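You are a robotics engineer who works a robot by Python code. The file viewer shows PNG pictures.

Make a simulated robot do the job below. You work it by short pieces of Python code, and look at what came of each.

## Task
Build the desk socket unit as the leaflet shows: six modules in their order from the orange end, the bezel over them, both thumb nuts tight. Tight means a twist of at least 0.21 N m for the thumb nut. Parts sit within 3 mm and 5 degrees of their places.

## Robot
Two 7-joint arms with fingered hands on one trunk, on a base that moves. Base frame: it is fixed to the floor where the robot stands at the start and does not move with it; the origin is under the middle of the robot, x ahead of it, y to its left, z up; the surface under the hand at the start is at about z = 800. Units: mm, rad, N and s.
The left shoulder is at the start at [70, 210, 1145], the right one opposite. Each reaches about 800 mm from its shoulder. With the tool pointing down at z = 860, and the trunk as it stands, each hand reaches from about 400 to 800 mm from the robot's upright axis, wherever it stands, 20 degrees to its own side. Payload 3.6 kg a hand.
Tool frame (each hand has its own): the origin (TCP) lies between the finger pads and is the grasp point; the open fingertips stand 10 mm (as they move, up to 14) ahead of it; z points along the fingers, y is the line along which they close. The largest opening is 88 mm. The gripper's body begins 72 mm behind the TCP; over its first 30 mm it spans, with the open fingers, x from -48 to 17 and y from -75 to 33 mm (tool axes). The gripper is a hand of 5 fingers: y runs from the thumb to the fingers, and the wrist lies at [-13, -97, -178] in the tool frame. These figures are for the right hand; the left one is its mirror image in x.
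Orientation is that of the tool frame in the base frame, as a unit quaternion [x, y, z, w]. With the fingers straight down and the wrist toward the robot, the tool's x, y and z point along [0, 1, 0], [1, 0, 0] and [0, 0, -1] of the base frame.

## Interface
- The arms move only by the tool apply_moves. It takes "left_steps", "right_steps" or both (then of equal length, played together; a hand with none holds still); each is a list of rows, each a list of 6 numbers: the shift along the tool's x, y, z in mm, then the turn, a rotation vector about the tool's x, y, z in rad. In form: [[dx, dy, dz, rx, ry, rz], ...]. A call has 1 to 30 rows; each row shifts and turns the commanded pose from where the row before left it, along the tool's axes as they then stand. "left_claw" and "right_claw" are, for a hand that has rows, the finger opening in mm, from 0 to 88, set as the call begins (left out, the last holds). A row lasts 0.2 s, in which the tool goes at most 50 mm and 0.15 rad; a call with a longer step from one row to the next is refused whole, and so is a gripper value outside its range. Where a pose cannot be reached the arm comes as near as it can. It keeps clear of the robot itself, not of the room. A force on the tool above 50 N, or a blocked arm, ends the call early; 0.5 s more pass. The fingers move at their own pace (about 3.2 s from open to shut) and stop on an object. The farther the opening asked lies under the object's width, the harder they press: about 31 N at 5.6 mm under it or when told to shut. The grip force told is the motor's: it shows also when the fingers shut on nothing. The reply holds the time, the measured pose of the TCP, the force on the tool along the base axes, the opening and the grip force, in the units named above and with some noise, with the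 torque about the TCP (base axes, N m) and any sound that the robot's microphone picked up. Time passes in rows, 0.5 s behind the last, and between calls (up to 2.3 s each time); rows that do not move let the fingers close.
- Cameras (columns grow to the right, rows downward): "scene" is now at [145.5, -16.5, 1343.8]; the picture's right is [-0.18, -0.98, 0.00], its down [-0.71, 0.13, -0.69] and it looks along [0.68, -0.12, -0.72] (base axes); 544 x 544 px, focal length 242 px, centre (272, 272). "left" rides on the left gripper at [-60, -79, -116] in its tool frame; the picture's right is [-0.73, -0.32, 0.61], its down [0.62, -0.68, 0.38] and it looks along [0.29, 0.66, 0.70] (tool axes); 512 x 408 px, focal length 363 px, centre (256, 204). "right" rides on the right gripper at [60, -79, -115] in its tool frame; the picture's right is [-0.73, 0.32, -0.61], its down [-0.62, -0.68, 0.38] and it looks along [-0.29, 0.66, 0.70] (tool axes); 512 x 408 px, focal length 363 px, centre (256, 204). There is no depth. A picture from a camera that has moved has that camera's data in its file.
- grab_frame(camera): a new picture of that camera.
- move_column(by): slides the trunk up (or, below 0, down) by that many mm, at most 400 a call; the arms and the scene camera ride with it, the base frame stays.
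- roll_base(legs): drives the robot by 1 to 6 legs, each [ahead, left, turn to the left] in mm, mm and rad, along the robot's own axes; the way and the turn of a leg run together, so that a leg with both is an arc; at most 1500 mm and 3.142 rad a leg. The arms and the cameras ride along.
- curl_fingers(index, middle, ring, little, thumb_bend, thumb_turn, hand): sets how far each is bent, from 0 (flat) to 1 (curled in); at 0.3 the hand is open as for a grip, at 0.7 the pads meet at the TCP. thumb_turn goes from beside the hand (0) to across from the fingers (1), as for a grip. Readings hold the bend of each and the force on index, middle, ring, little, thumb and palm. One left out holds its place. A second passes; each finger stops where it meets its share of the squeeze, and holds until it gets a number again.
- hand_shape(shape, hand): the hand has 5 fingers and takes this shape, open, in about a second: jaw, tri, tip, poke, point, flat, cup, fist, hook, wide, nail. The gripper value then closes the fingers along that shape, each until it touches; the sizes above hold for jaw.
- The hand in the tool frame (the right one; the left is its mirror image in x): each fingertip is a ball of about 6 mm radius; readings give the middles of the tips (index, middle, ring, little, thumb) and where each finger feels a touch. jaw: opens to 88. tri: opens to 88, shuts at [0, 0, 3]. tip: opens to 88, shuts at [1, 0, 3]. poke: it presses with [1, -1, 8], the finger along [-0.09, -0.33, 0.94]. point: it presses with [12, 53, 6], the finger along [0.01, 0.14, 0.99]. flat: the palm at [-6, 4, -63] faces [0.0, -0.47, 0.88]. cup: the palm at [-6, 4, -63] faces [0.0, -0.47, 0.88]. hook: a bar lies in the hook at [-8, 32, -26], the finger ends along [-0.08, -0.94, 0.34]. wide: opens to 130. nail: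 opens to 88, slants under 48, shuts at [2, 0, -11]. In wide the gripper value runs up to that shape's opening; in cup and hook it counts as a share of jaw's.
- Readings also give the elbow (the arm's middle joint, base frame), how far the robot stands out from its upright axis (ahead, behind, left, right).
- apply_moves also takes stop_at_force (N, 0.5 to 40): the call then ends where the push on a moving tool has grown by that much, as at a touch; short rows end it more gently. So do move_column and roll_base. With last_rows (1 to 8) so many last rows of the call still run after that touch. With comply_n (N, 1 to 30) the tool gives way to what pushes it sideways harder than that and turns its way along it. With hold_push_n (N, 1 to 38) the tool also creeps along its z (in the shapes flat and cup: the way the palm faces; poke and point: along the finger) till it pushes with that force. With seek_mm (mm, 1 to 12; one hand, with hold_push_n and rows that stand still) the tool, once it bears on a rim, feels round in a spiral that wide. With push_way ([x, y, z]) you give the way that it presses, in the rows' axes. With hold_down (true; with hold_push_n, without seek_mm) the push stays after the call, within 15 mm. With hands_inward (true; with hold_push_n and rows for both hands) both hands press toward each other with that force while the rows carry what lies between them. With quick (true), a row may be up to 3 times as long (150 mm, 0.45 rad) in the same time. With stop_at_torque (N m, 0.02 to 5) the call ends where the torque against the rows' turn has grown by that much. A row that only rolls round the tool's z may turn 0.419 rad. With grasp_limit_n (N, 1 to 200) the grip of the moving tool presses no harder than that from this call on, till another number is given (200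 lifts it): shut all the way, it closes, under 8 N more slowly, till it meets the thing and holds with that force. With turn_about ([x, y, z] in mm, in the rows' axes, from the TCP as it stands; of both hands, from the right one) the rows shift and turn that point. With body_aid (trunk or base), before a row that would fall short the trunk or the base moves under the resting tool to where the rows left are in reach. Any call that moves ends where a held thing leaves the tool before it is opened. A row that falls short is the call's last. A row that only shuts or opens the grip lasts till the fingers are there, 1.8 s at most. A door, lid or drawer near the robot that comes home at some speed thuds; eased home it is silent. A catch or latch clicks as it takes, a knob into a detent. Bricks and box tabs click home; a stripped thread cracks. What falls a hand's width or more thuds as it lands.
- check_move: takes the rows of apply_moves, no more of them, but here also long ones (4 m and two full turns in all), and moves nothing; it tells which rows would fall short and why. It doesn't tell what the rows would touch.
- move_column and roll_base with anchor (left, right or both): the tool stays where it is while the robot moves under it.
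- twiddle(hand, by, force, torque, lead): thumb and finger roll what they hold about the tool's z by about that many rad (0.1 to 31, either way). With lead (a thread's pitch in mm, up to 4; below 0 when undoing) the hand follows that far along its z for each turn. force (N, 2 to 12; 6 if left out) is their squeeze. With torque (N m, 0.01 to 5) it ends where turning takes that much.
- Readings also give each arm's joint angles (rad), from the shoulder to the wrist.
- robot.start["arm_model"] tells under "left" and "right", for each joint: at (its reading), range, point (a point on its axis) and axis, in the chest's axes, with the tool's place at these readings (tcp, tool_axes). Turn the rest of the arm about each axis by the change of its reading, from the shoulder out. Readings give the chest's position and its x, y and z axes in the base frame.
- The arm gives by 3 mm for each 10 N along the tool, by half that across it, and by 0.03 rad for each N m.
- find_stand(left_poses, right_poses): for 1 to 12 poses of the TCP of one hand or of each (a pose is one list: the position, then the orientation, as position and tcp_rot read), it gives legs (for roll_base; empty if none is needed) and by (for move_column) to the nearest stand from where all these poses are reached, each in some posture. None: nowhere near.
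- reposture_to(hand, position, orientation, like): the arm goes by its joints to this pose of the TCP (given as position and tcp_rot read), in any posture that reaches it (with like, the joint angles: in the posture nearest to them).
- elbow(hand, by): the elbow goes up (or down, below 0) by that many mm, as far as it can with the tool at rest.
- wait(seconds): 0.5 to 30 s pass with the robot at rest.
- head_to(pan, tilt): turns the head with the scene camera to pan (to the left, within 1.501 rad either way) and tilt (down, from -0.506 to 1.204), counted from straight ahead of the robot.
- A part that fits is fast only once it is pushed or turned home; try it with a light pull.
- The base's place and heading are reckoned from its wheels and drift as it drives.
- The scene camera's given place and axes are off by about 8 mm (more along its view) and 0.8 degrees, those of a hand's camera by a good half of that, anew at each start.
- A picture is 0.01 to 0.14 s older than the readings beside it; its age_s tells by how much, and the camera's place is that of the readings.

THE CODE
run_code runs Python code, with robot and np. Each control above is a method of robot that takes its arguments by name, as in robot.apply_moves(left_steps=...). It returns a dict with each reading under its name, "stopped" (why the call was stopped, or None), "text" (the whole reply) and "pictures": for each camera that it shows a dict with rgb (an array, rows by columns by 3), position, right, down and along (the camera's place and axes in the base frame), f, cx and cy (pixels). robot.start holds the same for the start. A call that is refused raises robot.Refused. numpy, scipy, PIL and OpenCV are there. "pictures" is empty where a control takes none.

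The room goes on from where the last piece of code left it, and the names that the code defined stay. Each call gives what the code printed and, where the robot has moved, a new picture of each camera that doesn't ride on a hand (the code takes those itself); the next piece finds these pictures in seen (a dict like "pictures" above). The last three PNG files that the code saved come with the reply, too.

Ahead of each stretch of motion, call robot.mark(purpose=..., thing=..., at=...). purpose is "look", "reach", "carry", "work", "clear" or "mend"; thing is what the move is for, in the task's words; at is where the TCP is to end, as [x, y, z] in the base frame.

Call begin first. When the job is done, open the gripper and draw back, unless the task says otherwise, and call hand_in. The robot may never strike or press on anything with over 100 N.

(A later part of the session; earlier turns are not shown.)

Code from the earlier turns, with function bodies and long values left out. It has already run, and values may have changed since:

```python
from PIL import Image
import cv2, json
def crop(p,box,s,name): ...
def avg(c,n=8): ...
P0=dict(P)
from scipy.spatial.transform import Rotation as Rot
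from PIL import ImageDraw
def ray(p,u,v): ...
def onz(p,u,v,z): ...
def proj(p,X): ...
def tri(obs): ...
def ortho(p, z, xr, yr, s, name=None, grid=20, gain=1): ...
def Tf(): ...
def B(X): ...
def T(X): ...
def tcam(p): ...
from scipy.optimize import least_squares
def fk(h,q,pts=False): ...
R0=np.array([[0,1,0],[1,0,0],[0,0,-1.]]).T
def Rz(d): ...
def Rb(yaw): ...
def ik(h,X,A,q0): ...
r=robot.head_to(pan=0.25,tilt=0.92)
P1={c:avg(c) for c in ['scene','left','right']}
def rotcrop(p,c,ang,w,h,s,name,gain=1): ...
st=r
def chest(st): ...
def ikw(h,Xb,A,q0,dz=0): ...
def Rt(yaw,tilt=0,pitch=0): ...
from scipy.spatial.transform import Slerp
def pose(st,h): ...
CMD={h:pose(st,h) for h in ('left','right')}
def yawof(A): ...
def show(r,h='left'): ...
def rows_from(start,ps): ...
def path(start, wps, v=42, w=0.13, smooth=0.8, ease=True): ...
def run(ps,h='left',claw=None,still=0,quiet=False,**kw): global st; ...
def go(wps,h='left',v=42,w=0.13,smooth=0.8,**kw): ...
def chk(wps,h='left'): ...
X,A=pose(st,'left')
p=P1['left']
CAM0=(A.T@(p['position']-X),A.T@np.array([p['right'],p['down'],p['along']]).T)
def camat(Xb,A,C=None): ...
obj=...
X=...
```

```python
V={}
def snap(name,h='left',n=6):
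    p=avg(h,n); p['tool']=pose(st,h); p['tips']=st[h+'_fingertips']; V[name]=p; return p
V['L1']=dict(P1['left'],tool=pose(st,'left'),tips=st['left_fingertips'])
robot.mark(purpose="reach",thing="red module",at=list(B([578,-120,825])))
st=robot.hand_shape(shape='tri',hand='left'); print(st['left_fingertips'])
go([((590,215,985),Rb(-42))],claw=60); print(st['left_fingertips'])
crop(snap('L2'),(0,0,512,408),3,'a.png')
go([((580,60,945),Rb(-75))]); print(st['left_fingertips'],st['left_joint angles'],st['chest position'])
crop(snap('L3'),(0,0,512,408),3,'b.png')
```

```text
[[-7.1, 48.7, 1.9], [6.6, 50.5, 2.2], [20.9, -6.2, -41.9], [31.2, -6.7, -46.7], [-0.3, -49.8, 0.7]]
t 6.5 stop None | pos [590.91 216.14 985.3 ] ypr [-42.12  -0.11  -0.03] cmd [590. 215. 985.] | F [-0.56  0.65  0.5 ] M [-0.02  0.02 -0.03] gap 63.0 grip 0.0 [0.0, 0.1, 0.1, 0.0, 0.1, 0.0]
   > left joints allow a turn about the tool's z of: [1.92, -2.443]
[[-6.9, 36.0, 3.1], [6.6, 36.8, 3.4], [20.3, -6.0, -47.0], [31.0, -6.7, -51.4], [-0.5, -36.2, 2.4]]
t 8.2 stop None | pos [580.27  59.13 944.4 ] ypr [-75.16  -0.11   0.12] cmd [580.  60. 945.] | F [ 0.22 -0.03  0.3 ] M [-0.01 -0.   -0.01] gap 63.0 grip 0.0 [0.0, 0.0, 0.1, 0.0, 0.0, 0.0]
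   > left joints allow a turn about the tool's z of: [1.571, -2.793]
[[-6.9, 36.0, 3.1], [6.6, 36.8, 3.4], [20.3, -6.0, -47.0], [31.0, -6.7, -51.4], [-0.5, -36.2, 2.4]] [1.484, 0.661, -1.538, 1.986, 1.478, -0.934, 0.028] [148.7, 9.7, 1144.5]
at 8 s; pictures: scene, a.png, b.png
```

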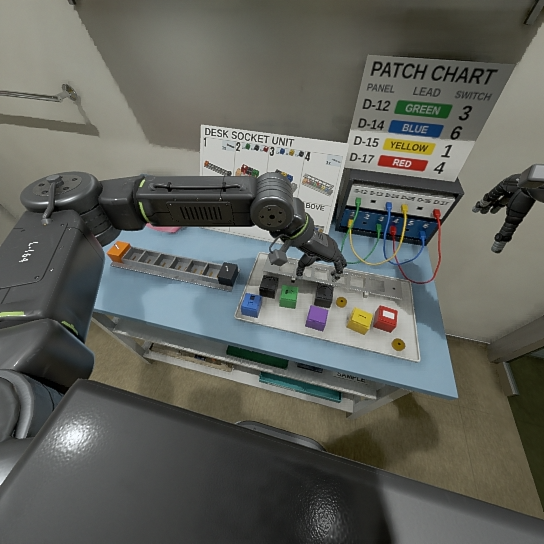

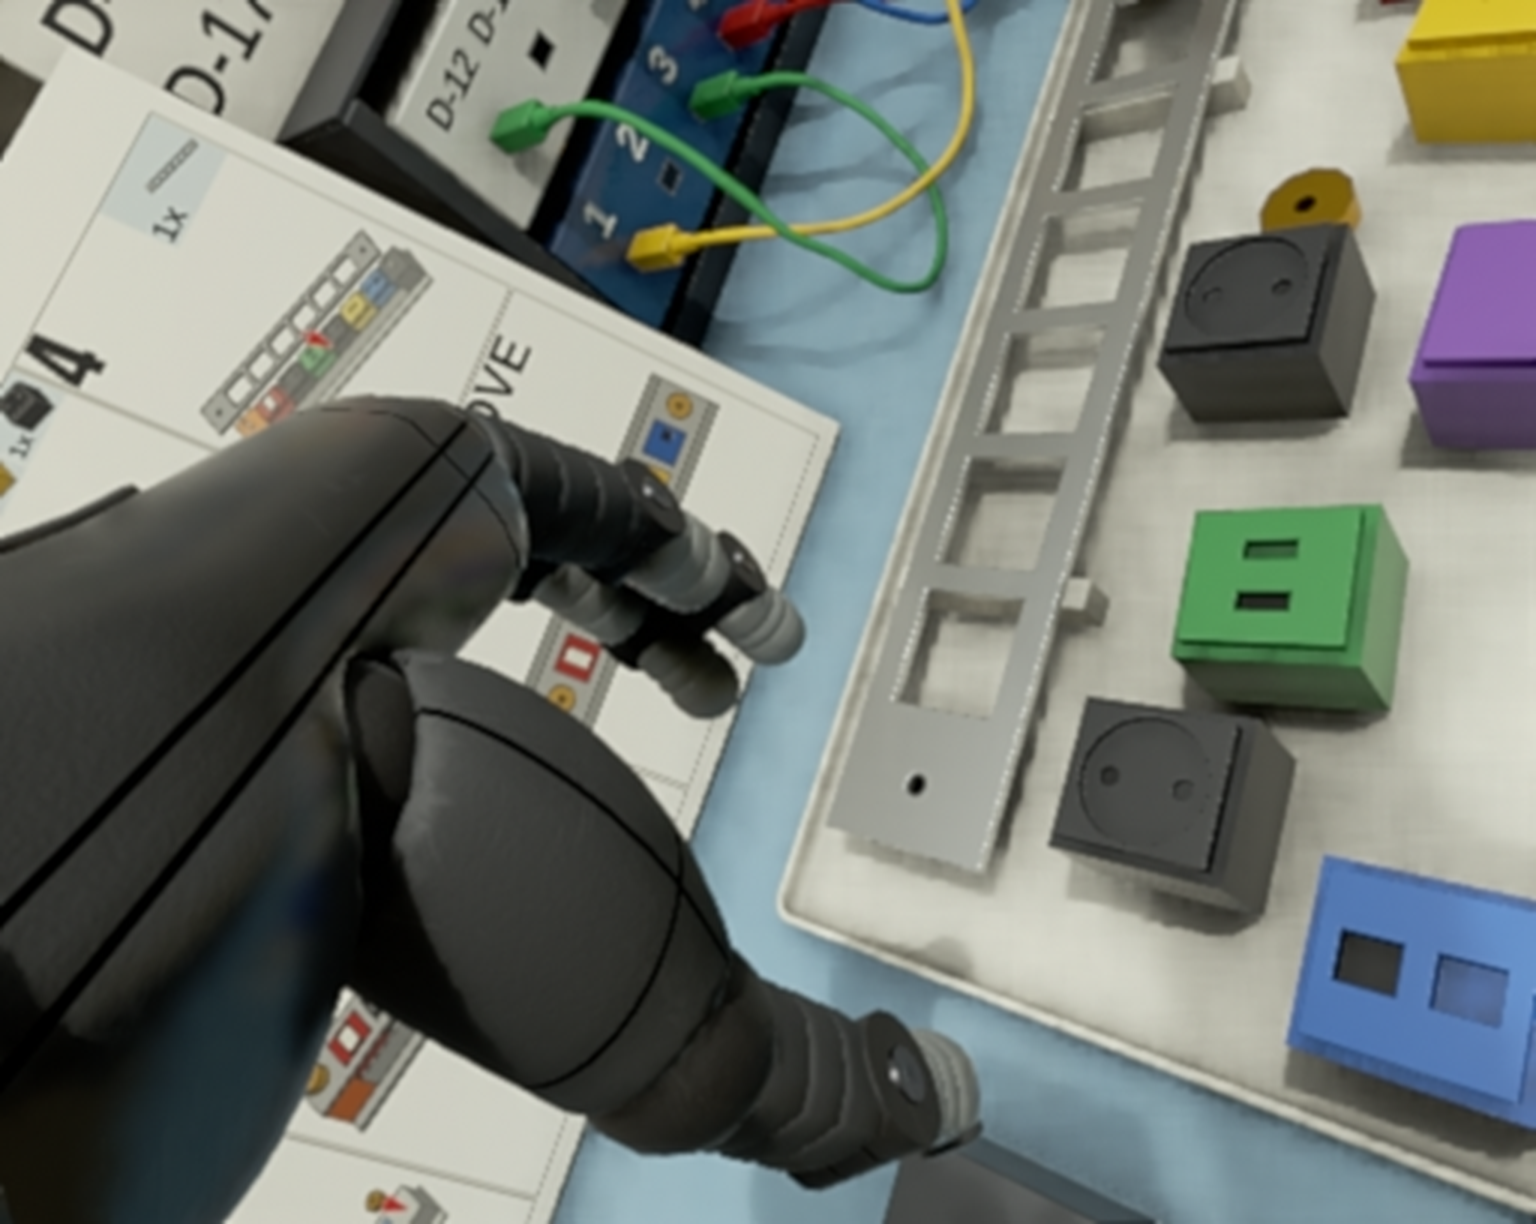

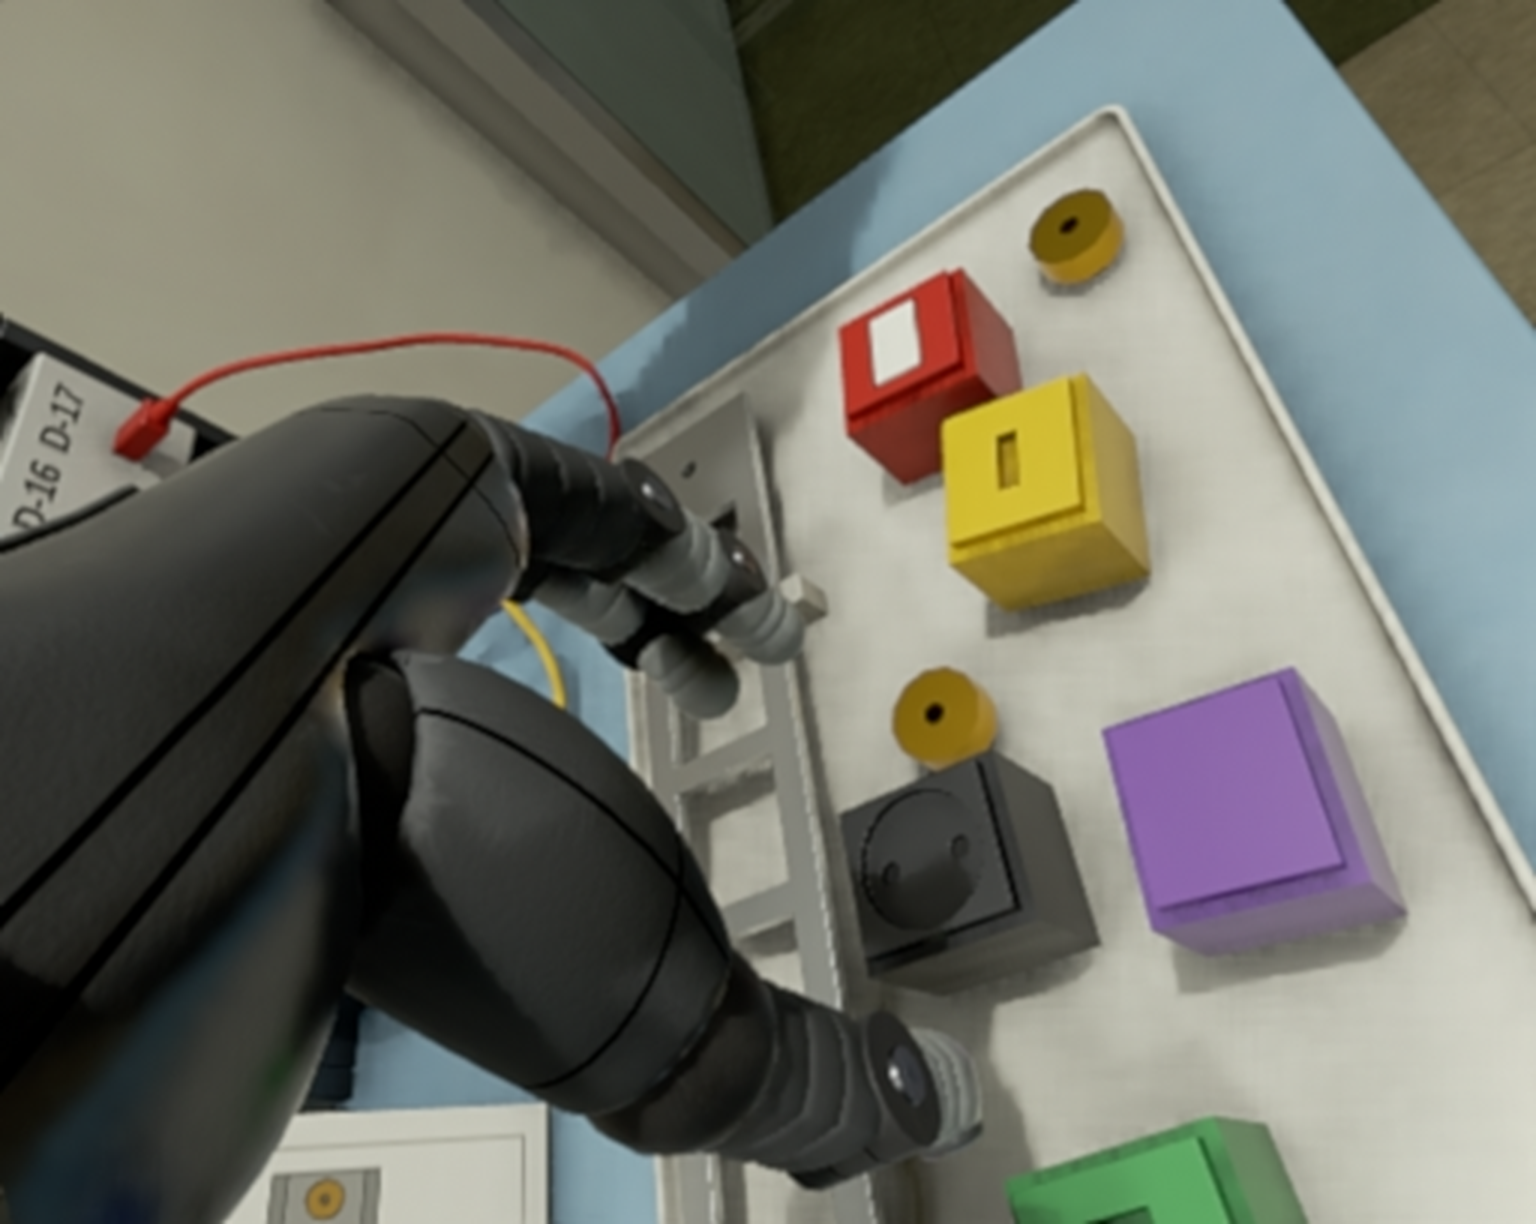

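```python
pts={
'holeL':dict(L1=(1242/2.5,625/2.5),L2=(916/3,785/3)),
'bezFL':dict(L1=(1131/2.5,597/2.5),L2=(829/3,824/3)),
'bezNL':dict(L1=(1255/2.5,735/2.5),L2=(986/3,868/3)),
'nut1':dict(L2=(1305/3,203/3),L3=(934/3,712/3)),
'k1FL':dict(L2=(1167/3,347/3),L3=(868/3,961/3)),
'k1NL':dict(L2=(1308/3,337/3),L3=(1016/3,904/3)),
'k1NR':dict(L2=(1328/3,226/3),L3=(980/3,759/3)),
'k1bNL':dict(L2=(1346/3,415/3),L3=(1099/3,944/3)),
'gNR':dict(L2=(1361/3,508/3),L3=(1198/3,1137/3)),
'gFR':dict(L2=(1196/3,511/3),L3=(1012/3,1196/3)),
'gtNR':dict(L2=(1380/3,505/3),L3=(1217/3,1117/3)),
'yFL':dict(L2=(1408/3,41/3),L3=(950/3,542/3)),
'pFL':dict(L2=(1424/3,358/3),L3=(1157/3,906/3)),
}
for k,o in pts.items():
    X,res=tri([(V[n],*uv) for n,uv in o.items()]); print(k,T(X),res)
for i in range(4):
    p=robot.grab_frame(camera='left')['pictures']['left']; print(p['position'],p['along']*1000,p['right']*1000)
for n,p in V.items():
    X,A=p['tool']; print(n,A.T@(p['position']-X),1000*A.T@p['along'],1000*A.T@p['right'])
    print([proj(p,X+A@np.array(t)).round(1)*3 for t in p['tips']])
```

```text
holeL [685.08 183.67 818.65] [array([-0.7 ,  0.38]), array([ 0.22, -0.58])]
bezFL [713.05 202.62 818.31] [array([-0.46,  0.28]), array([ 0.17, -0.42])]
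bezNL [657.23 202.62 813.01] [array([ 0.38, -0.17]), array([-0.13,  0.32])]
nut1 [608.4  -12.52 822.89] [array([1.39, 0.28]), array([-1.53,  0.2 ])]
k1FL [625.75  52.56 849.07] [array([0.96, 0.34]), array([-1.27,  0.05])]
k1NL [590.06  50.05 844.89] [array([1.08, 0.22]), array([-1.29,  0.18])]
k1NR [590.41  16.25 845.78] [array([2.47, 0.36]), array([-2.71,  0.47])]
k1bNL [587.37  53.69 810.87] [array([1.57, 0.25]), array([-1.78,  0.34])]
gNR [568.05  99.51 845.25] [array([1.66, 0.27]), array([-2.08,  0.35])]
gFR [605.56 102.57 847.31] [array([2.1, 0.6]), array([-2.88,  0.25])]
gtNR [565.07  96.69 841.31] [array([1.96, 0.28]), array([-2.4 ,  0.44])]
yFL [581.3  -40.23 848.5 ] [array([1.18, 0.12]), array([-1.17,  0.22])]
pFL [561.25  60.07 847.02] [array([1.38, 0.12]), array([-1.53,  0.35])]
[ 511.3  -56.9 1059.7] [ 234.1 -679.4 -695.3] [-692.6  385.4 -609.8]
[ 511.3  -56.9 1059.7] [ 234.1 -679.4 -695.3] [-692.6  385.4 -609.8]
[ 511.3  -56.9 1059.7] [ 234.1 -679.4 -695.3] [-692.6  385.4 -609.8]
[ 511.3  -56.9 1059.7] [ 234.1 -679.4 -695.3] [-692.6  385.4 -609.8]
L1 [ -59.03  -78.62 -116.61] [290.02 657.02 695.87] [-724.1  -324.81  608.46]
[array([720. , 565.8]), array([661.5, 613.2]), array([592.2, 661.8]), array([476.1, 684.3]), array([ 948.6, 1185.9])]
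L2 [ -59.19  -79.82 -116.23] [291.79 657.5  694.64] [-724.36 -322.29  609.32]
[array([752.4, 608.1]), array([692.7, 657. ]), array([411.6, 846.9]), array([317.1, 897.9]), array([ 901.5, 1056.6])]
L3 [ -61.47  -80.56 -115.58] [292.78 654.27 697.16] [-725.72 -322.73  607.67]
[array([736.2, 608.4]), array([677.1, 656.7]), array([390.6, 847.2]), array([296.7, 897.6]), array([ 878.7, 1055.1])]
at 8 s; pictures: none, as the robot has not moved
```

```python
for n,(X,y) in dict(L2=((590,215,985),-42),L3=((580,60,945),-75)).items():
    p=V[n];A=Rb(y);print(n,A.T@(p['position']-B(X)),1000*A.T@p['along'],1000*A.T@p['right'])
from scipy.ndimage import map_coordinates, gaussian_filter
def cor(p,c):
    # corrected camera in BENCH axes; c: 3 shifts (camera axes, mm), 3 turns (mrad)
    M=np.array([p['right'],p['down'],p['along']]).T; U,_,W=np.linalg.svd(M); M=Tf().T@U@W
    q=dict(p); q['position']=T(p['position'])+M@c[:3]; M=M@Rot.from_rotvec(np.array(c[3:6])/1000).as_matrix()
    q['right'],q['down'],q['along']=M.T; return q
def box(c,Rm,a,b,z0,z1): return dict(c=np.array(c,float),R=Rm,lo=np.array([-a/2,-b/2,z0]),hi=np.array([a/2,b/2,z1]))
EDG=[(ax,i,j) for ax in range(3) for i in (0,1) for j in (0,1)]
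def edge(bx,e):
    ax,i,j=EDG[e]; o=[k for k in range(3) if k!=ax]; P_=np.zeros((2,3)); lh=[bx['lo'],bx['hi']]
    P_[:,o[0]]=lh[i][o[0]]; P_[:,o[1]]=lh[j][o[1]]; P_[0,ax]=bx['lo'][ax]; P_[1,ax]=bx['hi'][ax]
    return P_@bx['R'].T+bx['c']
def hidden(o,X,boxes,eps=0.05):
    h=np.zeros(len(X),bool)
    for bx in boxes.values():
        if bx.get('thin'): continue
        oo=(o-bx['c'])@bx['R']; d=(X-o)@bx['R']+1e-9
        t1=(bx['lo']+eps-oo)/d; t2=(bx['hi']-eps-oo)/d
        tn=np.minimum(t1,t2).max(1); tf=np.maximum(t1,t2).min(1); h|=(tn<tf)&(tn<1)&(tf>0)
    return h
def handmask(extra=None):
    m=np.zeros((408,512),np.uint8)
    poly=np.array([(0,510),(135,478),(340,388),(480,400),(660,455),(760,545),(812,620),(790,668),(745,675),(735,720),(680,722),(620,665),(520,610),(420,650),(560,705),(690,840),(745,965),(850,1005),(960,1025),(992,1100),(960,1165),(810,1198),(690,1160),(620,1160),(480,1070),(355,1000),(200,1224),(0,1224)])/3
    cv2.fillPoly(m,[poly.round().astype(np.int32)],1)
    for e in extra or []: cv2.fillPoly(m,[(np.array(e)/3).round().astype(np.int32)],1)
    return cv2.dilate(m,np.ones((5,5),np.uint8))>0
HM=handmask()
def samples(q,boxes,mask=None,step=3):
    out=[]
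    for k,bx in boxes.items():
        for e in bx.get('edges',range(12)):
            E=edge(bx,e)
            if ((E-q['position'])@q['along']).min()<15: continue
            uv=proj(q,E); Ln=np.linalg.norm(uv[1]-uv[0])
            if Ln<9: continue
            t=np.linspace(3/Ln,1-3/Ln,int(min(max(2,Ln/step),400))); X=E[0]+t[:,None]*(E[1]-E[0]); u=proj(q,X)
            Hh,Ww=q['rgb'].shape[:2]
            ok=(u[:,0]>3)&(u[:,0]<Ww-3)&(u[:,1]>3)&(u[:,1]<Hh-3)
            if not ok.any(): continue
            ok&=~hidden(q['position'],X,boxes); u=u[ok]
            if mask is not None: u=u[~mask[u[:,1].astype(int),u[:,0].astype(int)]]
            if len(u): out.append((k,e,u,(uv[1]-uv[0])/Ln))
    return out
def snapedges(q,boxes,mask,rng,thr=2.0):
    img=255*(q['rgb']/255.)**0.8; S_=samples(q,boxes,mask); out=[]
    if not S_: return out
    allu=np.concatenate([s[2] for s in S_]); alld=np.concatenate([np.tile(s[3],(len(s[2]),1)) for s in S_]); ids=np.concatenate([[i]*len(s[2]) for i,s in enumerate(S_)])
    for i,(k,e,u,d) in enumerate(S_):
        n=np.array([-d[1],d[0]]); s=np.arange(-rng-.5,rng+.51,.25); prof=0
        for tt in (-1,0,1):
            pp=u[:,None]+s[None,:,None]*n+tt*d-0.5
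            prof=prof+np.stack([cv2.remap(img[...,c].astype(np.float32),pp[...,0].astype(np.float32),pp[...,1].astype(np.float32),cv2.INTER_CUBIC) for c in range(3)],-1)/3
        g=np.linalg.norm(prof[:,4:]-prof[:,:-4],axis=-1); sm=s[2:-2]; j=g.argmax(1); gm=g.max(1)
        ok=(j>0)&(j<len(sm)-1)&(gm>thr*1.7)
        oth=(ids!=i)&(np.abs(alld@d)>0.9)
        near=np.linalg.norm(u[:,None]-allu[oth][None],axis=-1).min(1) if oth.any() else np.full(len(u),99)
        w=np.where(near<3.2,0.25,1.0)*np.clip(gm/12,0.3,1)
        if ok.any(): out.append((k,e,(u+sm[j][:,None]*n)[ok],w[ok]))
    return out
def edgeres(q,boxes,obs):
    r=[]
    for k,e,u,w in obs:
        a,b=proj(q,edge(boxes[k],e)); d=(b-a)/np.linalg.norm(b-a); r.append(((u-a)@[-d[1],d[0]])*w)
    return np.concatenate(r) if r else np.zeros(0)
def overlay(q,boxes,name,mask=None,s=3,box_=None,gain=1.2):
    Hh,Ww=q['rgb'].shape[:2]; bx=box_ or (0,0,Ww,Hh)
    im=Image.fromarray((255*(q['rgb']/255.)**(1/gain)).astype(np.uint8)).crop(bx); im=im.resize((int(im.width*s),int(im.height*s)),Image.LANCZOS); d=ImageDraw.Draw(im)
    for k,e,u,_ in samples(q,boxes,mask,step=3):
        for x,y in (u-bx[:2])*s: d.ellipse([x-1,y-1,x+1,y+1],fill=(0,255,255))
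    im.save(name)
# parameters: module x is its long side
PAR=dict(cam=np.zeros(6),dims=np.array([45,42,34,39,36,3.]),ztray=np.array([806.]),
  red=np.array([585,-115,81.]),yel=np.array([561,-56,-13.]),blk1=np.array([609,33,90.]),pur=np.array([543,42,86.]),green=np.array([586,117,94.]),blk2=np.array([604,172,90.]),blue=np.array([543,199,90.]))
MODS=['red','yel','blk1','pur','green','blk2','blue']
def modboxes(P_,k,c,Rm):
    a,b,h,a2,b2,h2=P_['dims']
    return {k:box(c,Rm,a,b,0,h),k+'_t':box(c,Rm,a2,b2,h,h+h2)}
def trayboxes(P_,names=MODS):
    o={}
    for k in names: o.update(modboxes(P_,k,[*P_[k][:2],P_['ztray'][0]],Rz(P_[k][2])))
    return o
def solve(free,fun,loss='soft_l1',fs=0.4,cov=False):
    x0=np.concatenate([PAR[k] for k in free]); ix=np.cumsum([0]+[len(PAR[k]) for k in free])
    def un(x): return dict(PAR,**{k:x[ix[i]:ix[i+1]] for i,k in enumerate(free)})
    s=least_squares(lambda x:fun(un(x)),x0,loss=loss,f_scale=fs,diff_step=None,max_nfev=25); PAR.update(un(s.x))
    if cov:
        sd=np.sqrt(np.diag(np.linalg.pinv(s.jac.T@s.jac)))
        for i,k in enumerate(free): print(k,PAR[k],'+-',sd[ix[i]:ix[i+1]])
        print('n',len(s.fun),'median',np.median(np.abs(s.fun)),'rms',s.fun.std())
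    return s
# corner clicks: (view, module, part, bench-ish corner F/N L/R, level, u, v) at scale 3
cl=[('L2','blk1','t','FL',1167,347),('L2','blk1','t','NL',1308,337),('L2','blk1','t','NR',1328,226),('L2','blk1','t','FR',1190,239),('L2','blk1','b','NL',1346,415),('L2','blk1','b','NR',1375,291),('L2','blk1','b','FL',1194,421),('L2','blk1','m','NR',1348,224),
('L2','green','t','NR',1361,508),('L2','green','t','FR',1196,511),('L2','green','t','FL',1175,638),('L2','green','t','NL',1347,645),('L2','green','m','NR',1380,505),('L2','green','b','NL',1389,711),('L2','green','b','NR',1408,562),('L2','green','m','FL',1172,655),
('L2','blk2','t','NR',1238,720),('L2','blk2','t','NL',1207,869),('L2','blk2','m','FR',1088,698),('L2','blk2','m','FL',1051,844),('L2','blk2','b','NL',1263,914),('L2','blk2','b','NR',1294,764),
('L2','blue','m','FR',1325,856),('L2','blue','m','FL',1288,1043),('L2','blue','t','NL',1524,1100),
('L2','yel','t','FL',1408,41),('L2','yel','b','FL',1418,142),('L2','pur','t','FL',1424,358),('L2','pur','b','FL',1435,445),
('L3','blk1','t','FL',868,961),('L3','blk1','t','NL',1016,904),('L3','blk1','t','NR',980,759),('L3','blk1','b','NL',1099,944),('L3','blk1','b','NR',1050,785),('L3','blk1','m','NR',994,751),
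('L3','green','t','NR',1198,1137),('L3','green','t','FR',1012,1196),('L3','green','m','NR',1217,1117),('L3','green','b','NR',1266,1124),
('L3','pur','t','FL',1157,906),('L3','pur','t','FR',1106,737),('L3','pur','t','NL',1343,863),('L3','pur','t','NR',1277,678),('L3','pur','b','NL',1407,912),('L3','pur','m','NR',1294,668),('L3','pur','m','FL',1154,930),
('L3','yel','t','FL',950,542),('L3','yel','t','NL',1081,507),('L3','yel','t','NR',1067,377),('L3','yel','t','FR',944,418),('L3','yel','b','NL',1149,572),('L3','yel','b','FL',1005,609),('L3','yel','m','NR',1086,374),
('L3','red','t','FL',848,416),('L3','red','t','NL',959,363),('L3','red','t','NR',945,272),('L3','red','t','FR',840,326),('L3','red','b','FL',904,484),('L3','red','b','NR',1014,335),('L3','red','m','NR',961,269)]
def corner(P_,k,lv,cn):
    a,b,h,a2,b2,h2=P_['dims']; A_,B_,z={'t':(a2,b2,h+h2),'m':(a,b,h),'b':(a,b,0)}[lv]
    Rm=Rz(P_[k][2]); s=np.sign(Rm.T@[1 if cn[0]=='F' else -1,1 if cn[1]=='L' else -1,0])
    return Rm@[s[0]*A_/2,s[1]*B_/2,z]+[*P_[k][:2],P_['ztray'][0]]
def f0(P_):
    Q={n:cor(V[n],P_['cam']) for n in ('L2','L3')}
    return np.concatenate([proj(Q[n],corner(P_,k,lv,cn))-np.array([u,v])/3 for n,k,lv,cn,u,v in cl]+[P_['cam'][:3]/6,P_['cam'][3:]/12])
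solve(['cam','dims','ztray']+MODS,f0,cov=True)
for rng in (2,1.5,1.25):
    obs={n:snapedges(cor(V[n],PAR['cam']),trayboxes(PAR),HM,rng) for n in ('L2','L3')}
    def f1(P_):
        bx=trayboxes(P_); return np.concatenate([edgeres(cor(V[n],P_['cam']),bx,o) for n,o in obs.items()]+[P_['cam'][:3]/3,P_['cam'][3:]/6])
    solve(['cam','dims','ztray']+MODS,f1,cov=rng==1.25)
overlay(cor(V['L2'],PAR['cam']),trayboxes(PAR),'a.png',HM,4,(260,0,512,408)); overlay(cor(V['L3'],PAR['cam']),trayboxes(PAR),'b.png',HM,4,(260,50,512,408))
```

```text
L2 [ -57.51  -80.25 -116.4 ] [290.05 659.46 693.5 ] [-723.97 -322.65  609.6 ]
L3 [ -61.45  -80.04 -114.7 ] [292.42 656.41 695.3 ] [-723.55 -323.57  609.8 ]
cam [-13.79   0.34   2.95  -6.07   9.02   0.38] +- [14.18  4.88  9.14 13.22 11.1  10.43]
dims [43.02 45.8  34.47 37.12 39.96  5.01] +- [2.16 2.32 1.96 1.99 2.09 0.85]
ztray [795.69] +- [14.33]
red [ 597.08 -132.01   81.48] +- [13.23 17.49  1.63]
yel [575.42 -69.62 -12.73] +- [11.99 13.83  1.34]
blk1 [626.55  26.28  90.45] +- [14.31  9.41  1.22]
pur [556.36  35.83  89.24] +- [10.92  8.37  1.25]
green [601.31 116.86  94.  ] +- [13.13  5.53  1.12]
blk2 [619.65 176.29  91.05] +- [14.02  4.65  1.2 ]
blue [552.31 205.23  91.34] +- [11.    3.64  1.47]
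n 126 median 0.3230901995899984 rms 1.0502421254575278
cam [-9.6   0.46  1.06 -3.79 -0.58  4.23] +- [5.11 2.48 3.97 7.54 4.17 7.77]
dims [43.31 46.16 35.32 37.03 39.96  4.6 ] +- [0.65 0.72 0.62 0.58 0.65 0.23]
ztray [796.54] +- [5.73]
red [ 595.06 -130.79   82.04] +- [5.25 5.67 0.9 ]
yel [573.36 -67.69 -12.84] +- [4.54 4.55 0.72]
blk1 [624.45  27.37  90.3 ] +- [4.77 3.82 0.68]
pur [554.64  37.21  90.79] +- [3.72 3.14 0.79]
green [599.23 117.58  94.05] +- [4.13 3.   0.67]
blk2 [617.71 176.35  90.41] +- [4.31 3.13 0.77]
blue [550.62 205.7   90.34] +- [3.35 2.47 0.78]
n 1625 median 0.06820883117588902 rms 0.22212428197615308
at 8 s; pictures: a.png, b.png
```

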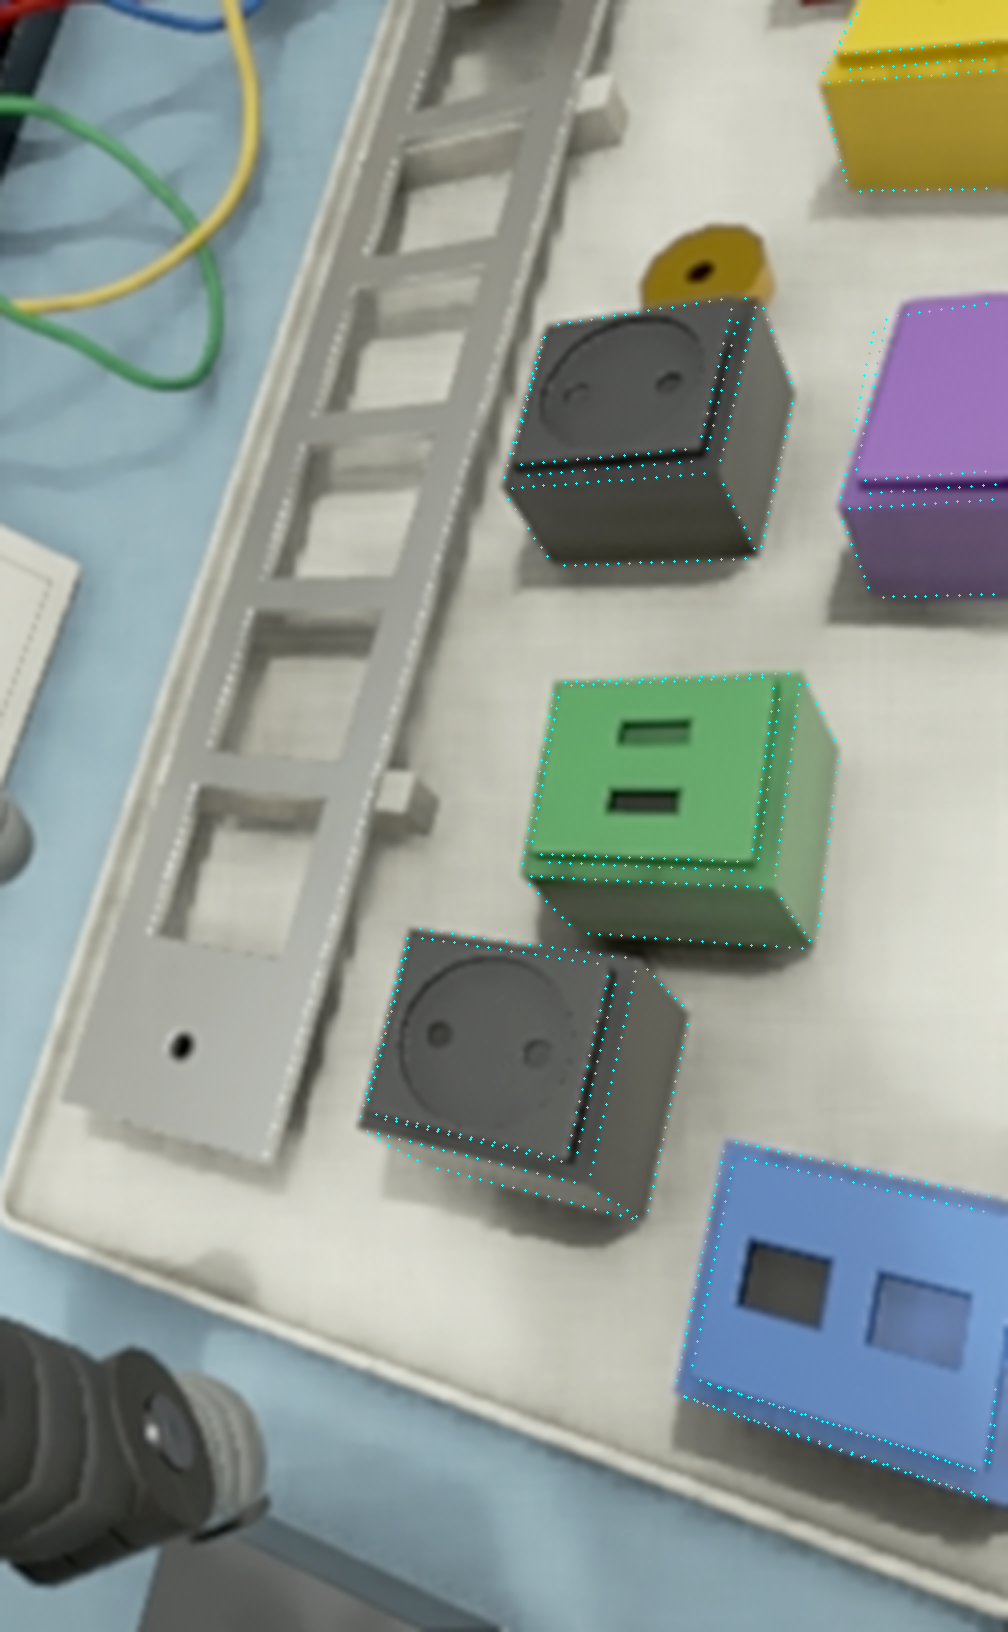

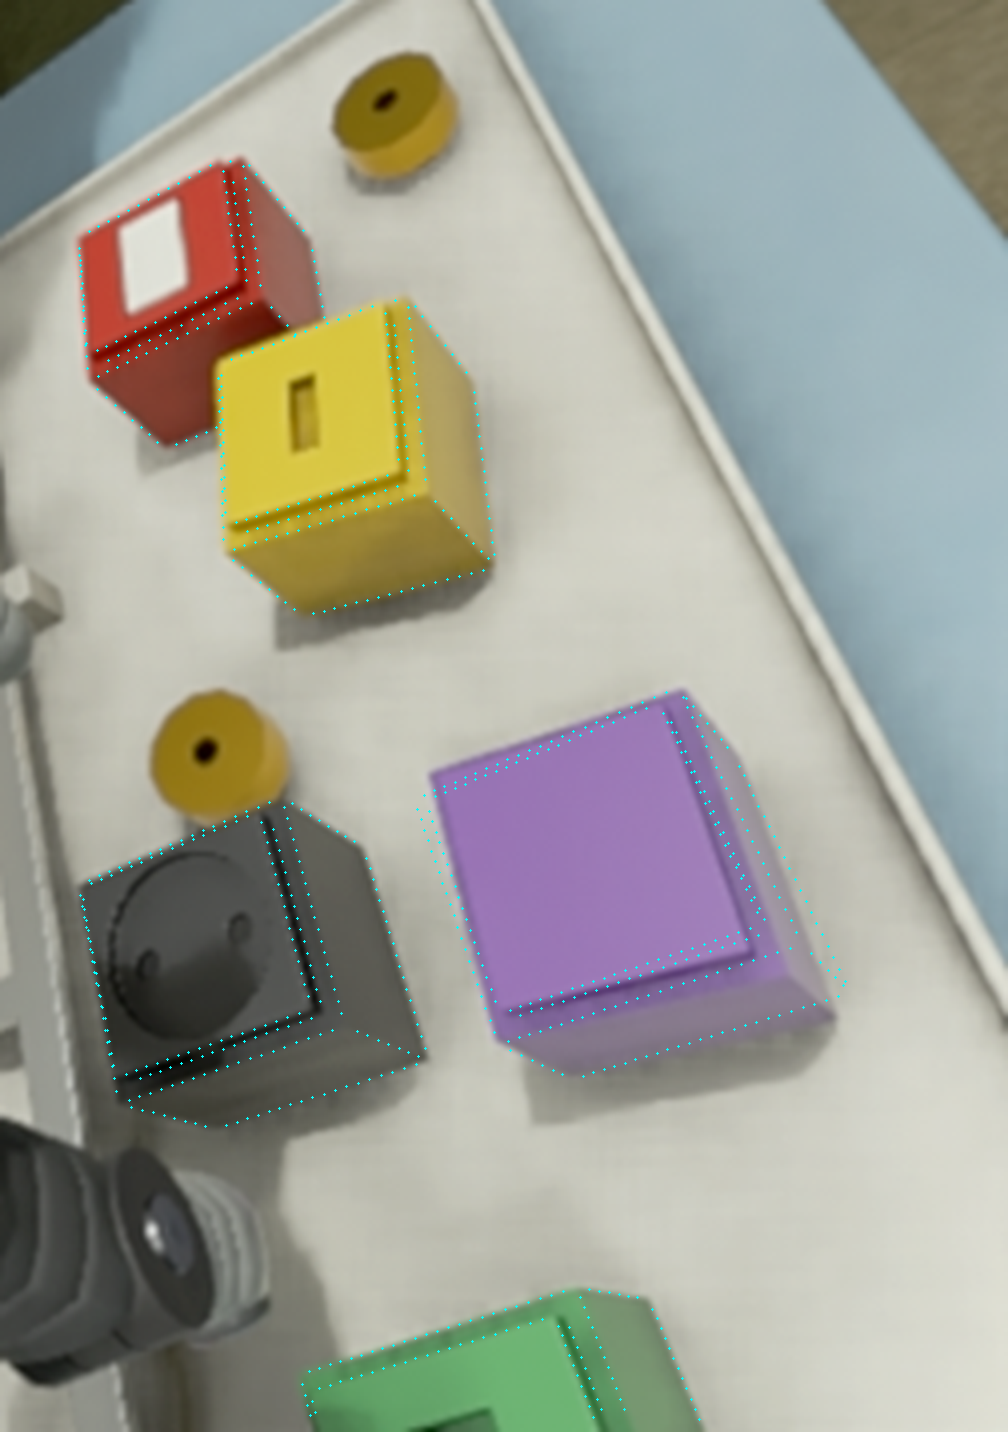

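```python
c,C=chest(st); x,a=fk('left',np.array(st['left_joint angles'])); print('fk',T(C.T@x+c),yawof(C.T@a))
crop(V['L2'],(200,170,290,250),12,'a.png')
crop(V['L3'],(270,320,350,400),12,'b.png')
crop(V['L1'],(180,165,270,245),12,'c.png')
print(V['L1']['tips'],V['L2']['tips'])
```

```text
fk [576.5   59.83 945.71] [-75.09   0.01   0.29]
[[-5.2, 49.0, 2.4], [8.6, 50.1, 2.5], [23.8, 50.4, 0.4], [35.7, 47.4, -16.0], [-0.3, -49.8, 0.7]] [[-6.9, 36.0, 3.1], [6.6, 36.8, 3.4], [20.3, -6.0, -47.0], [31.0, -6.7, -51.4], [-0.5, -36.2, 2.4]]
at 8 s; pictures: a.png, b.png, c.png
```

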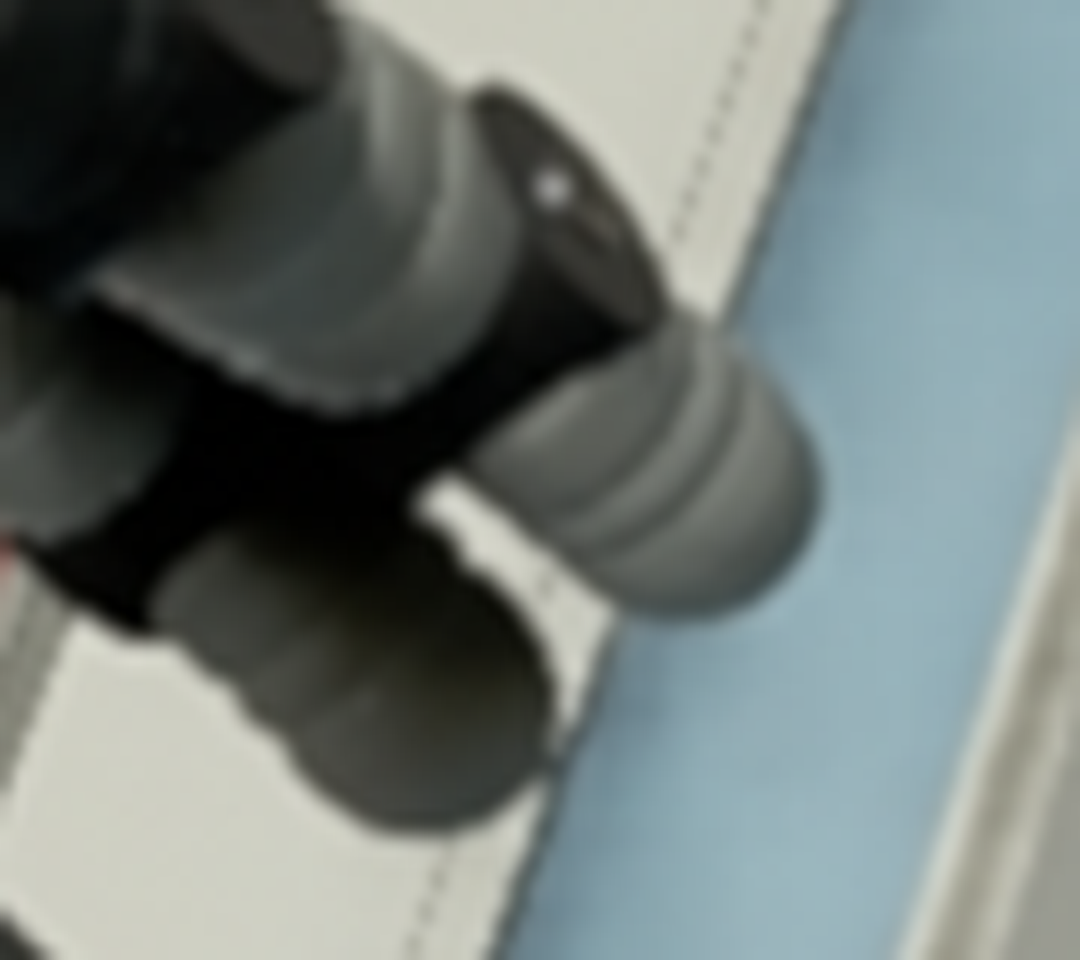

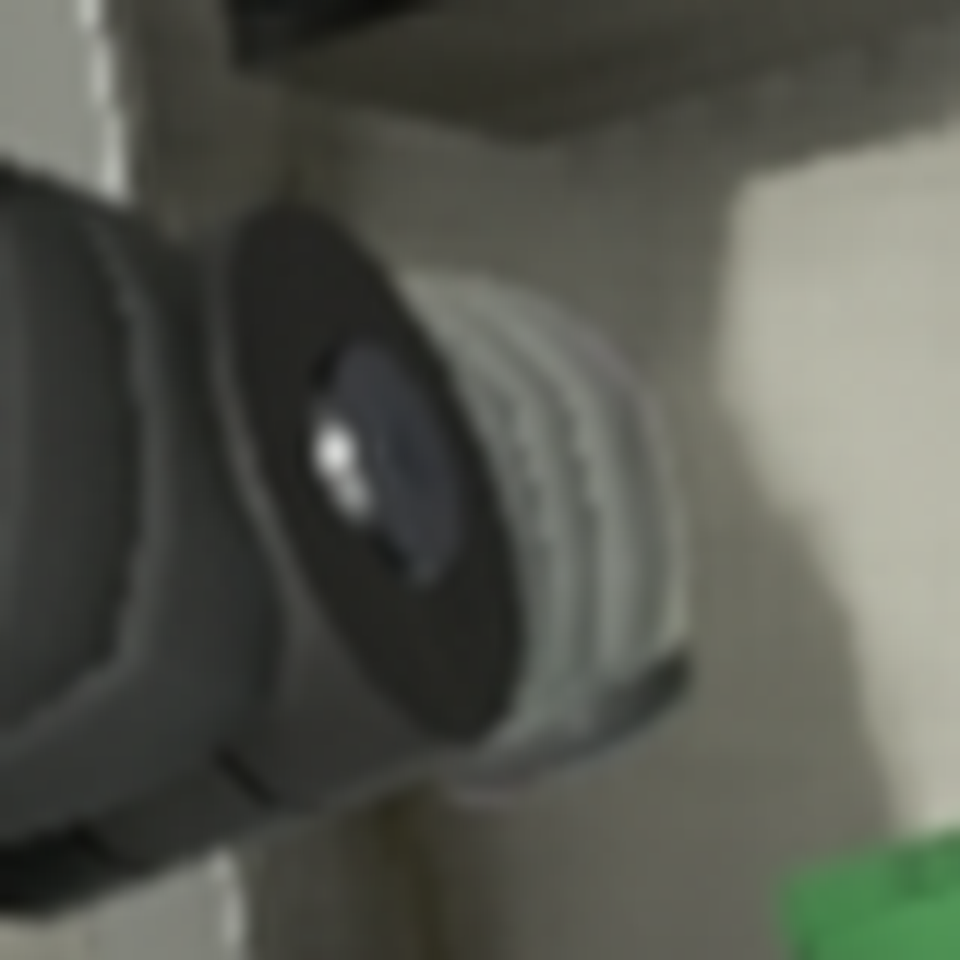

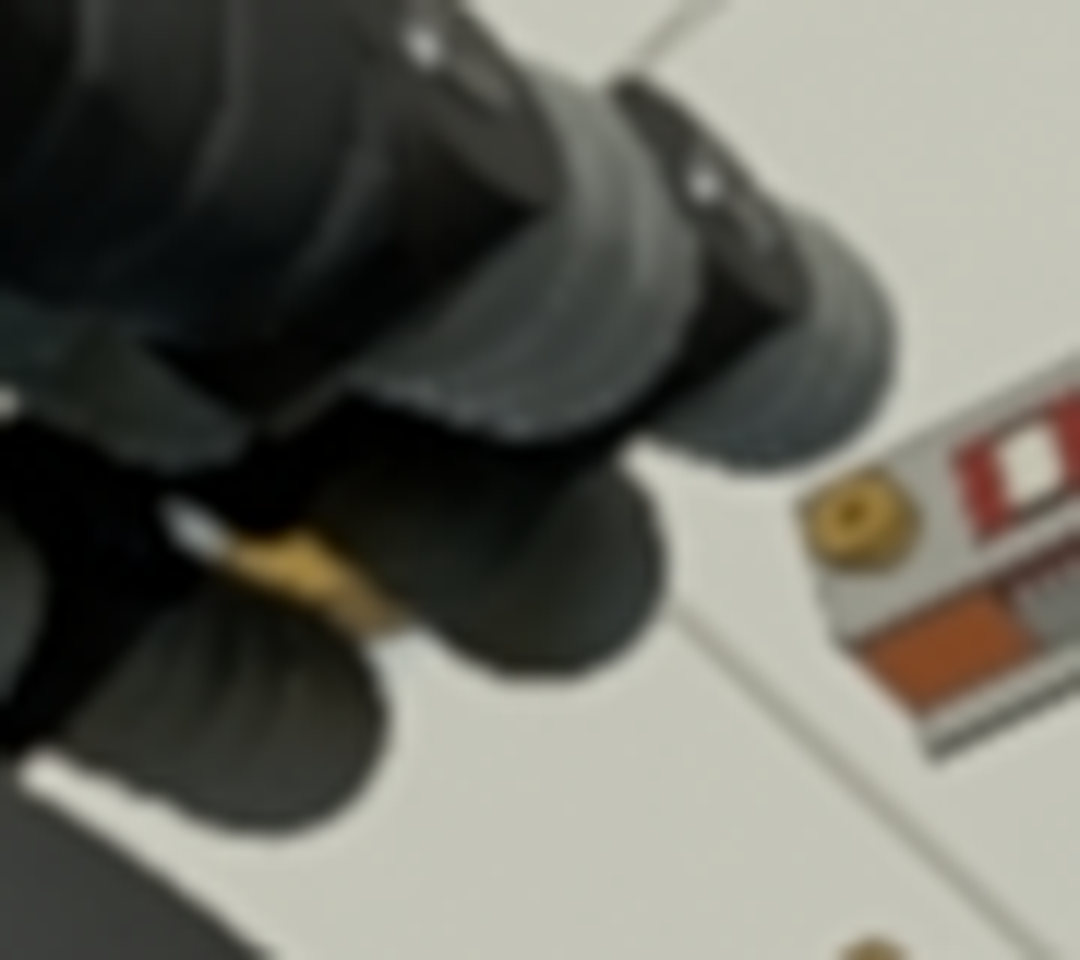

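```python
al=np.array([291.5,656.6,695.5]);al/=np.linalg.norm(al); ri=np.array([-724.3,-323.2,609.]); ri-=al*(ri@al); ri/=np.linalg.norm(ri)
MNT=(np.array([-60,-79.3,-115.8]),np.array([ri,np.cross(al,ri),al]).T)
def mount(P_):
    c=P_['cam']; return MNT[0]+MNT[1]@c[:3],MNT[1]@Rot.from_rotvec(c[3:]/1000).as_matrix()
def meanpose(ps): return np.mean([p[0] for p in ps],0),Rot.from_matrix([p[1] for p in ps]).mean().as_matrix()
def setest(n,cmd=None):
    p=V[n]; M=np.array([p['right'],p['down'],p['along']]).T; A=Rot.from_matrix(M@MNT[1].T).as_matrix()
    ps=[p['tool'],p['tool'],(p['position']-A@MNT[0],A)]+([cmd] if cmd is not None else [])
    X,A=meanpose(ps); p['est']=(T(X),Tf().T@A); PAR['d'+n]=np.zeros(6)
def toolof(P_,n):
    X,A=V[n]['est']; d=P_['d'+n]; return X+d[:3],Rot.from_rotvec(d[3:]/1000).as_matrix()@A
def Q(P_,n):
    X,A=toolof(P_,n); q=camat(X,A,mount(P_)); q['rgb']=V[n]['rgb']; return q
setest('L1'); setest('L2',(B((590,215,985)),Rb(-42))); setest('L3',(B((580,60,945)),Rb(-75)))
def snap(name,h='left',n=6,free=True):
    p=avg(h,n); p['tool']=pose(st,h); p['tips']=st[h+'_fingertips']; p['cmd']=CMD[h]; V[name]=p; setest(name,CMD[h] if free else None); return p
TIPS=[(V['L2']['tips'][0],(257.1,210.6),1),(V['L2']['tips'][1],(235.0,228.5),1),(V['L2']['tips'][4],(307.9,363.3),.4),(V['L1']['tips'][0],(243.75,193.75),1),(V['L1']['tips'][1],(225,211.8),1),(V['L1']['tips'][2],(202.1,224.6),1)]
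def tipres(P_):
    q=camat(np.zeros(3),np.eye(3),mount(P_)); return np.concatenate([(proj(q,t)-uv)*w for t,uv,w in TIPS])
def lin(r): return np.tile(r/4,16)   # keeps priors in the quadratic part of the loss
def camprior(P_): return lin(np.r_[P_['cam'][:3]/3.5,P_['cam'][3:]/6,tipres(P_)/1.5])
def vprior(P_,n): d=P_['d'+n]; return lin(np.r_[d[:3]/0.45,d[3:]/1.5])
PAR['pur']=np.array([553,37,-3.]); PAR['cam']=np.array([-4,-4,0,0,0,0.])
def f0(P_):
    Qs={n:Q(P_,n) for n in ('L2','L3')}
    return np.concatenate([proj(Qs[n],corner(P_,k,lv,cn))-np.array([u,v])/3 for n,k,lv,cn,u,v in cl]+[camprior(P_),vprior(P_,'L2'),vprior(P_,'L3')])
solve(['cam','dims','ztray','dL2','dL3']+MODS,f0)
SC={'L2':(lambda P_:trayboxes(P_),HM),'L3':(lambda P_:trayboxes(P_),HM)}
OBS={}
def fit(views,free,rngs=(2,1.5,1.25),resnap=None,extra=None,cov=True):
    for i,rng in enumerate(rngs):
        for n in (resnap or views): OBS[n]=snapedges(Q(PAR,n),SC[n][0](PAR),SC[n][1],rng)
        def f1(P_):
            return np.concatenate([edgeres(Q(P_,n),SC[n][0](P_),OBS[n])*2 for n in views]+[vprior(P_,n) for n in views]+[camprior(P_)]+([extra(P_)] if extra else []))
        solve(free,f1,fs=0.6,cov=cov and i==len(rngs)-1)
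fit(['L2','L3'],['cam','dims','ztray','dL2','dL3']+MODS); print(tipres(PAR))
```

```text
cam [-3.36 -3.56  0.19 -1.56 -0.02  4.  ] +- [0.51 0.64 1.85 2.88 2.09 2.8 ]
dims [41.95 44.82 34.2  35.86 38.72  4.44] +- [0.36 0.39 0.32 0.32 0.36 0.12]
ztray [804.12] +- [3.41]
dL2 [-0.05  0.07 -0.19  0.03  0.56 -0.16] +- [0.42 0.44 0.39 1.24 1.32 1.13]
dL3 [ 0.05 -0.07  0.19  0.   -0.53  0.07] +- [0.42 0.44 0.39 1.26 1.3  1.14]
red [ 586.07 -126.69   81.7 ] +- [1.66 3.07 0.4 ]
yel [565.12 -65.3  -12.95] +- [1.51 2.49 0.29]
blk1 [614.81  26.79  90.18] +- [1.93 1.8  0.26]
pur [546.95  36.41  -4.48] +- [1.44 1.62 0.26]
green [590.52 114.22  93.95] +- [1.86 1.09 0.25]
blk2 [608.46 171.14  90.33] +- [2.09 0.79 0.32]
blue [543.48 199.64  90.26] +- [1.68 0.64 0.32]
n 2224 median 0.09143663626665462 rms 0.32313778580895625
[-1.05  0.2   1.04 -1.52  0.3   0.17  0.55  0.68 -0.32 -1.7  -0.49  1.7 ]
at 8 s; pictures: none, as the robot has not moved
```

```python
PAR['bez']=np.array([684,15,818,0.]); PAR['bdim']=np.array([58,368,3,37,40,48.,164])
def bezboxes(P_,c=None,Rm=None):
    w,l,t,ww,wl,pit,hh=P_['bdim']
    if c is None: c=P_['bez'][:3]; Rm=Rz(P_['bez'][3])
    o={'bez':box(c,Rm,w,l,-t,0)}
    for i in range(6):
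        o['win%d'%i]=dict(box(c+Rm@[0,(2.5-i)*pit,0],Rm,ww,wl,-t,0),thin=True,edges=[1,3,5,7])
    return o
X,res=tri([(Q(PAR,'L1'),1242/2.5,625/2.5),(Q(PAR,'L2'),916/3,785/3)]); print(X,res)
for z in (814,818,822):
    print(z,onz(Q(PAR,'L2'),916/3,785/3,z),onz(Q(PAR,'L3'),688/3,469/3,z),onz(Q(PAR,'L2'),829/3,824/3,z),onz(Q(PAR,'L2'),986/3,868/3,z),onz(Q(PAR,'L3'),745/3,392/3,z))
# support block seen in both
print(tri([(Q(PAR,'L2'),1240/3,57/3),(Q(PAR,'L3'),800/3,573/3)]))
V['L0']=dict(P0['left'],tool=pose(robot.start,'left')); setest('L0')
crop(V['L0'],(370,55,512,175),10,'a.png')
ortho(Q(PAR,'L2'),818,(640,730),(-180,220),4,'b.png',grid=10)
ortho(Q(PAR,'L3'),818,(640,730),(-180,220),4,'c.png',grid=10)
```

```text
[687.44 182.91 820.85] [array([ 1.06, -0.55]), array([-0.33,  0.88])]
814 [692.03 181.06 814.  ] [ 690.86 -163.29  814.  ] [720.5  200.32 814.  ] [660.22 200.11 814.  ] [ 659.83 -181.88  814.  ]
818 [689.31 181.64 818.  ] [ 687.83 -158.8   818.  ] [717.39 200.63 818.  ] [657.93 200.43 818.  ] [ 657.31 -177.09  818.  ]
822 [686.59 182.21 822.  ] [ 684.81 -154.3   822.  ] [714.27 200.93 822.  ] [655.65 200.74 822.  ] [ 654.78 -172.29  822.  ]
(array([649.25, -89.45, 815.89]), [array([0.07, 0.03]), array([-0.08, -0.  ])])
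at 8 s; pictures: a.png, b.png, c.png
```

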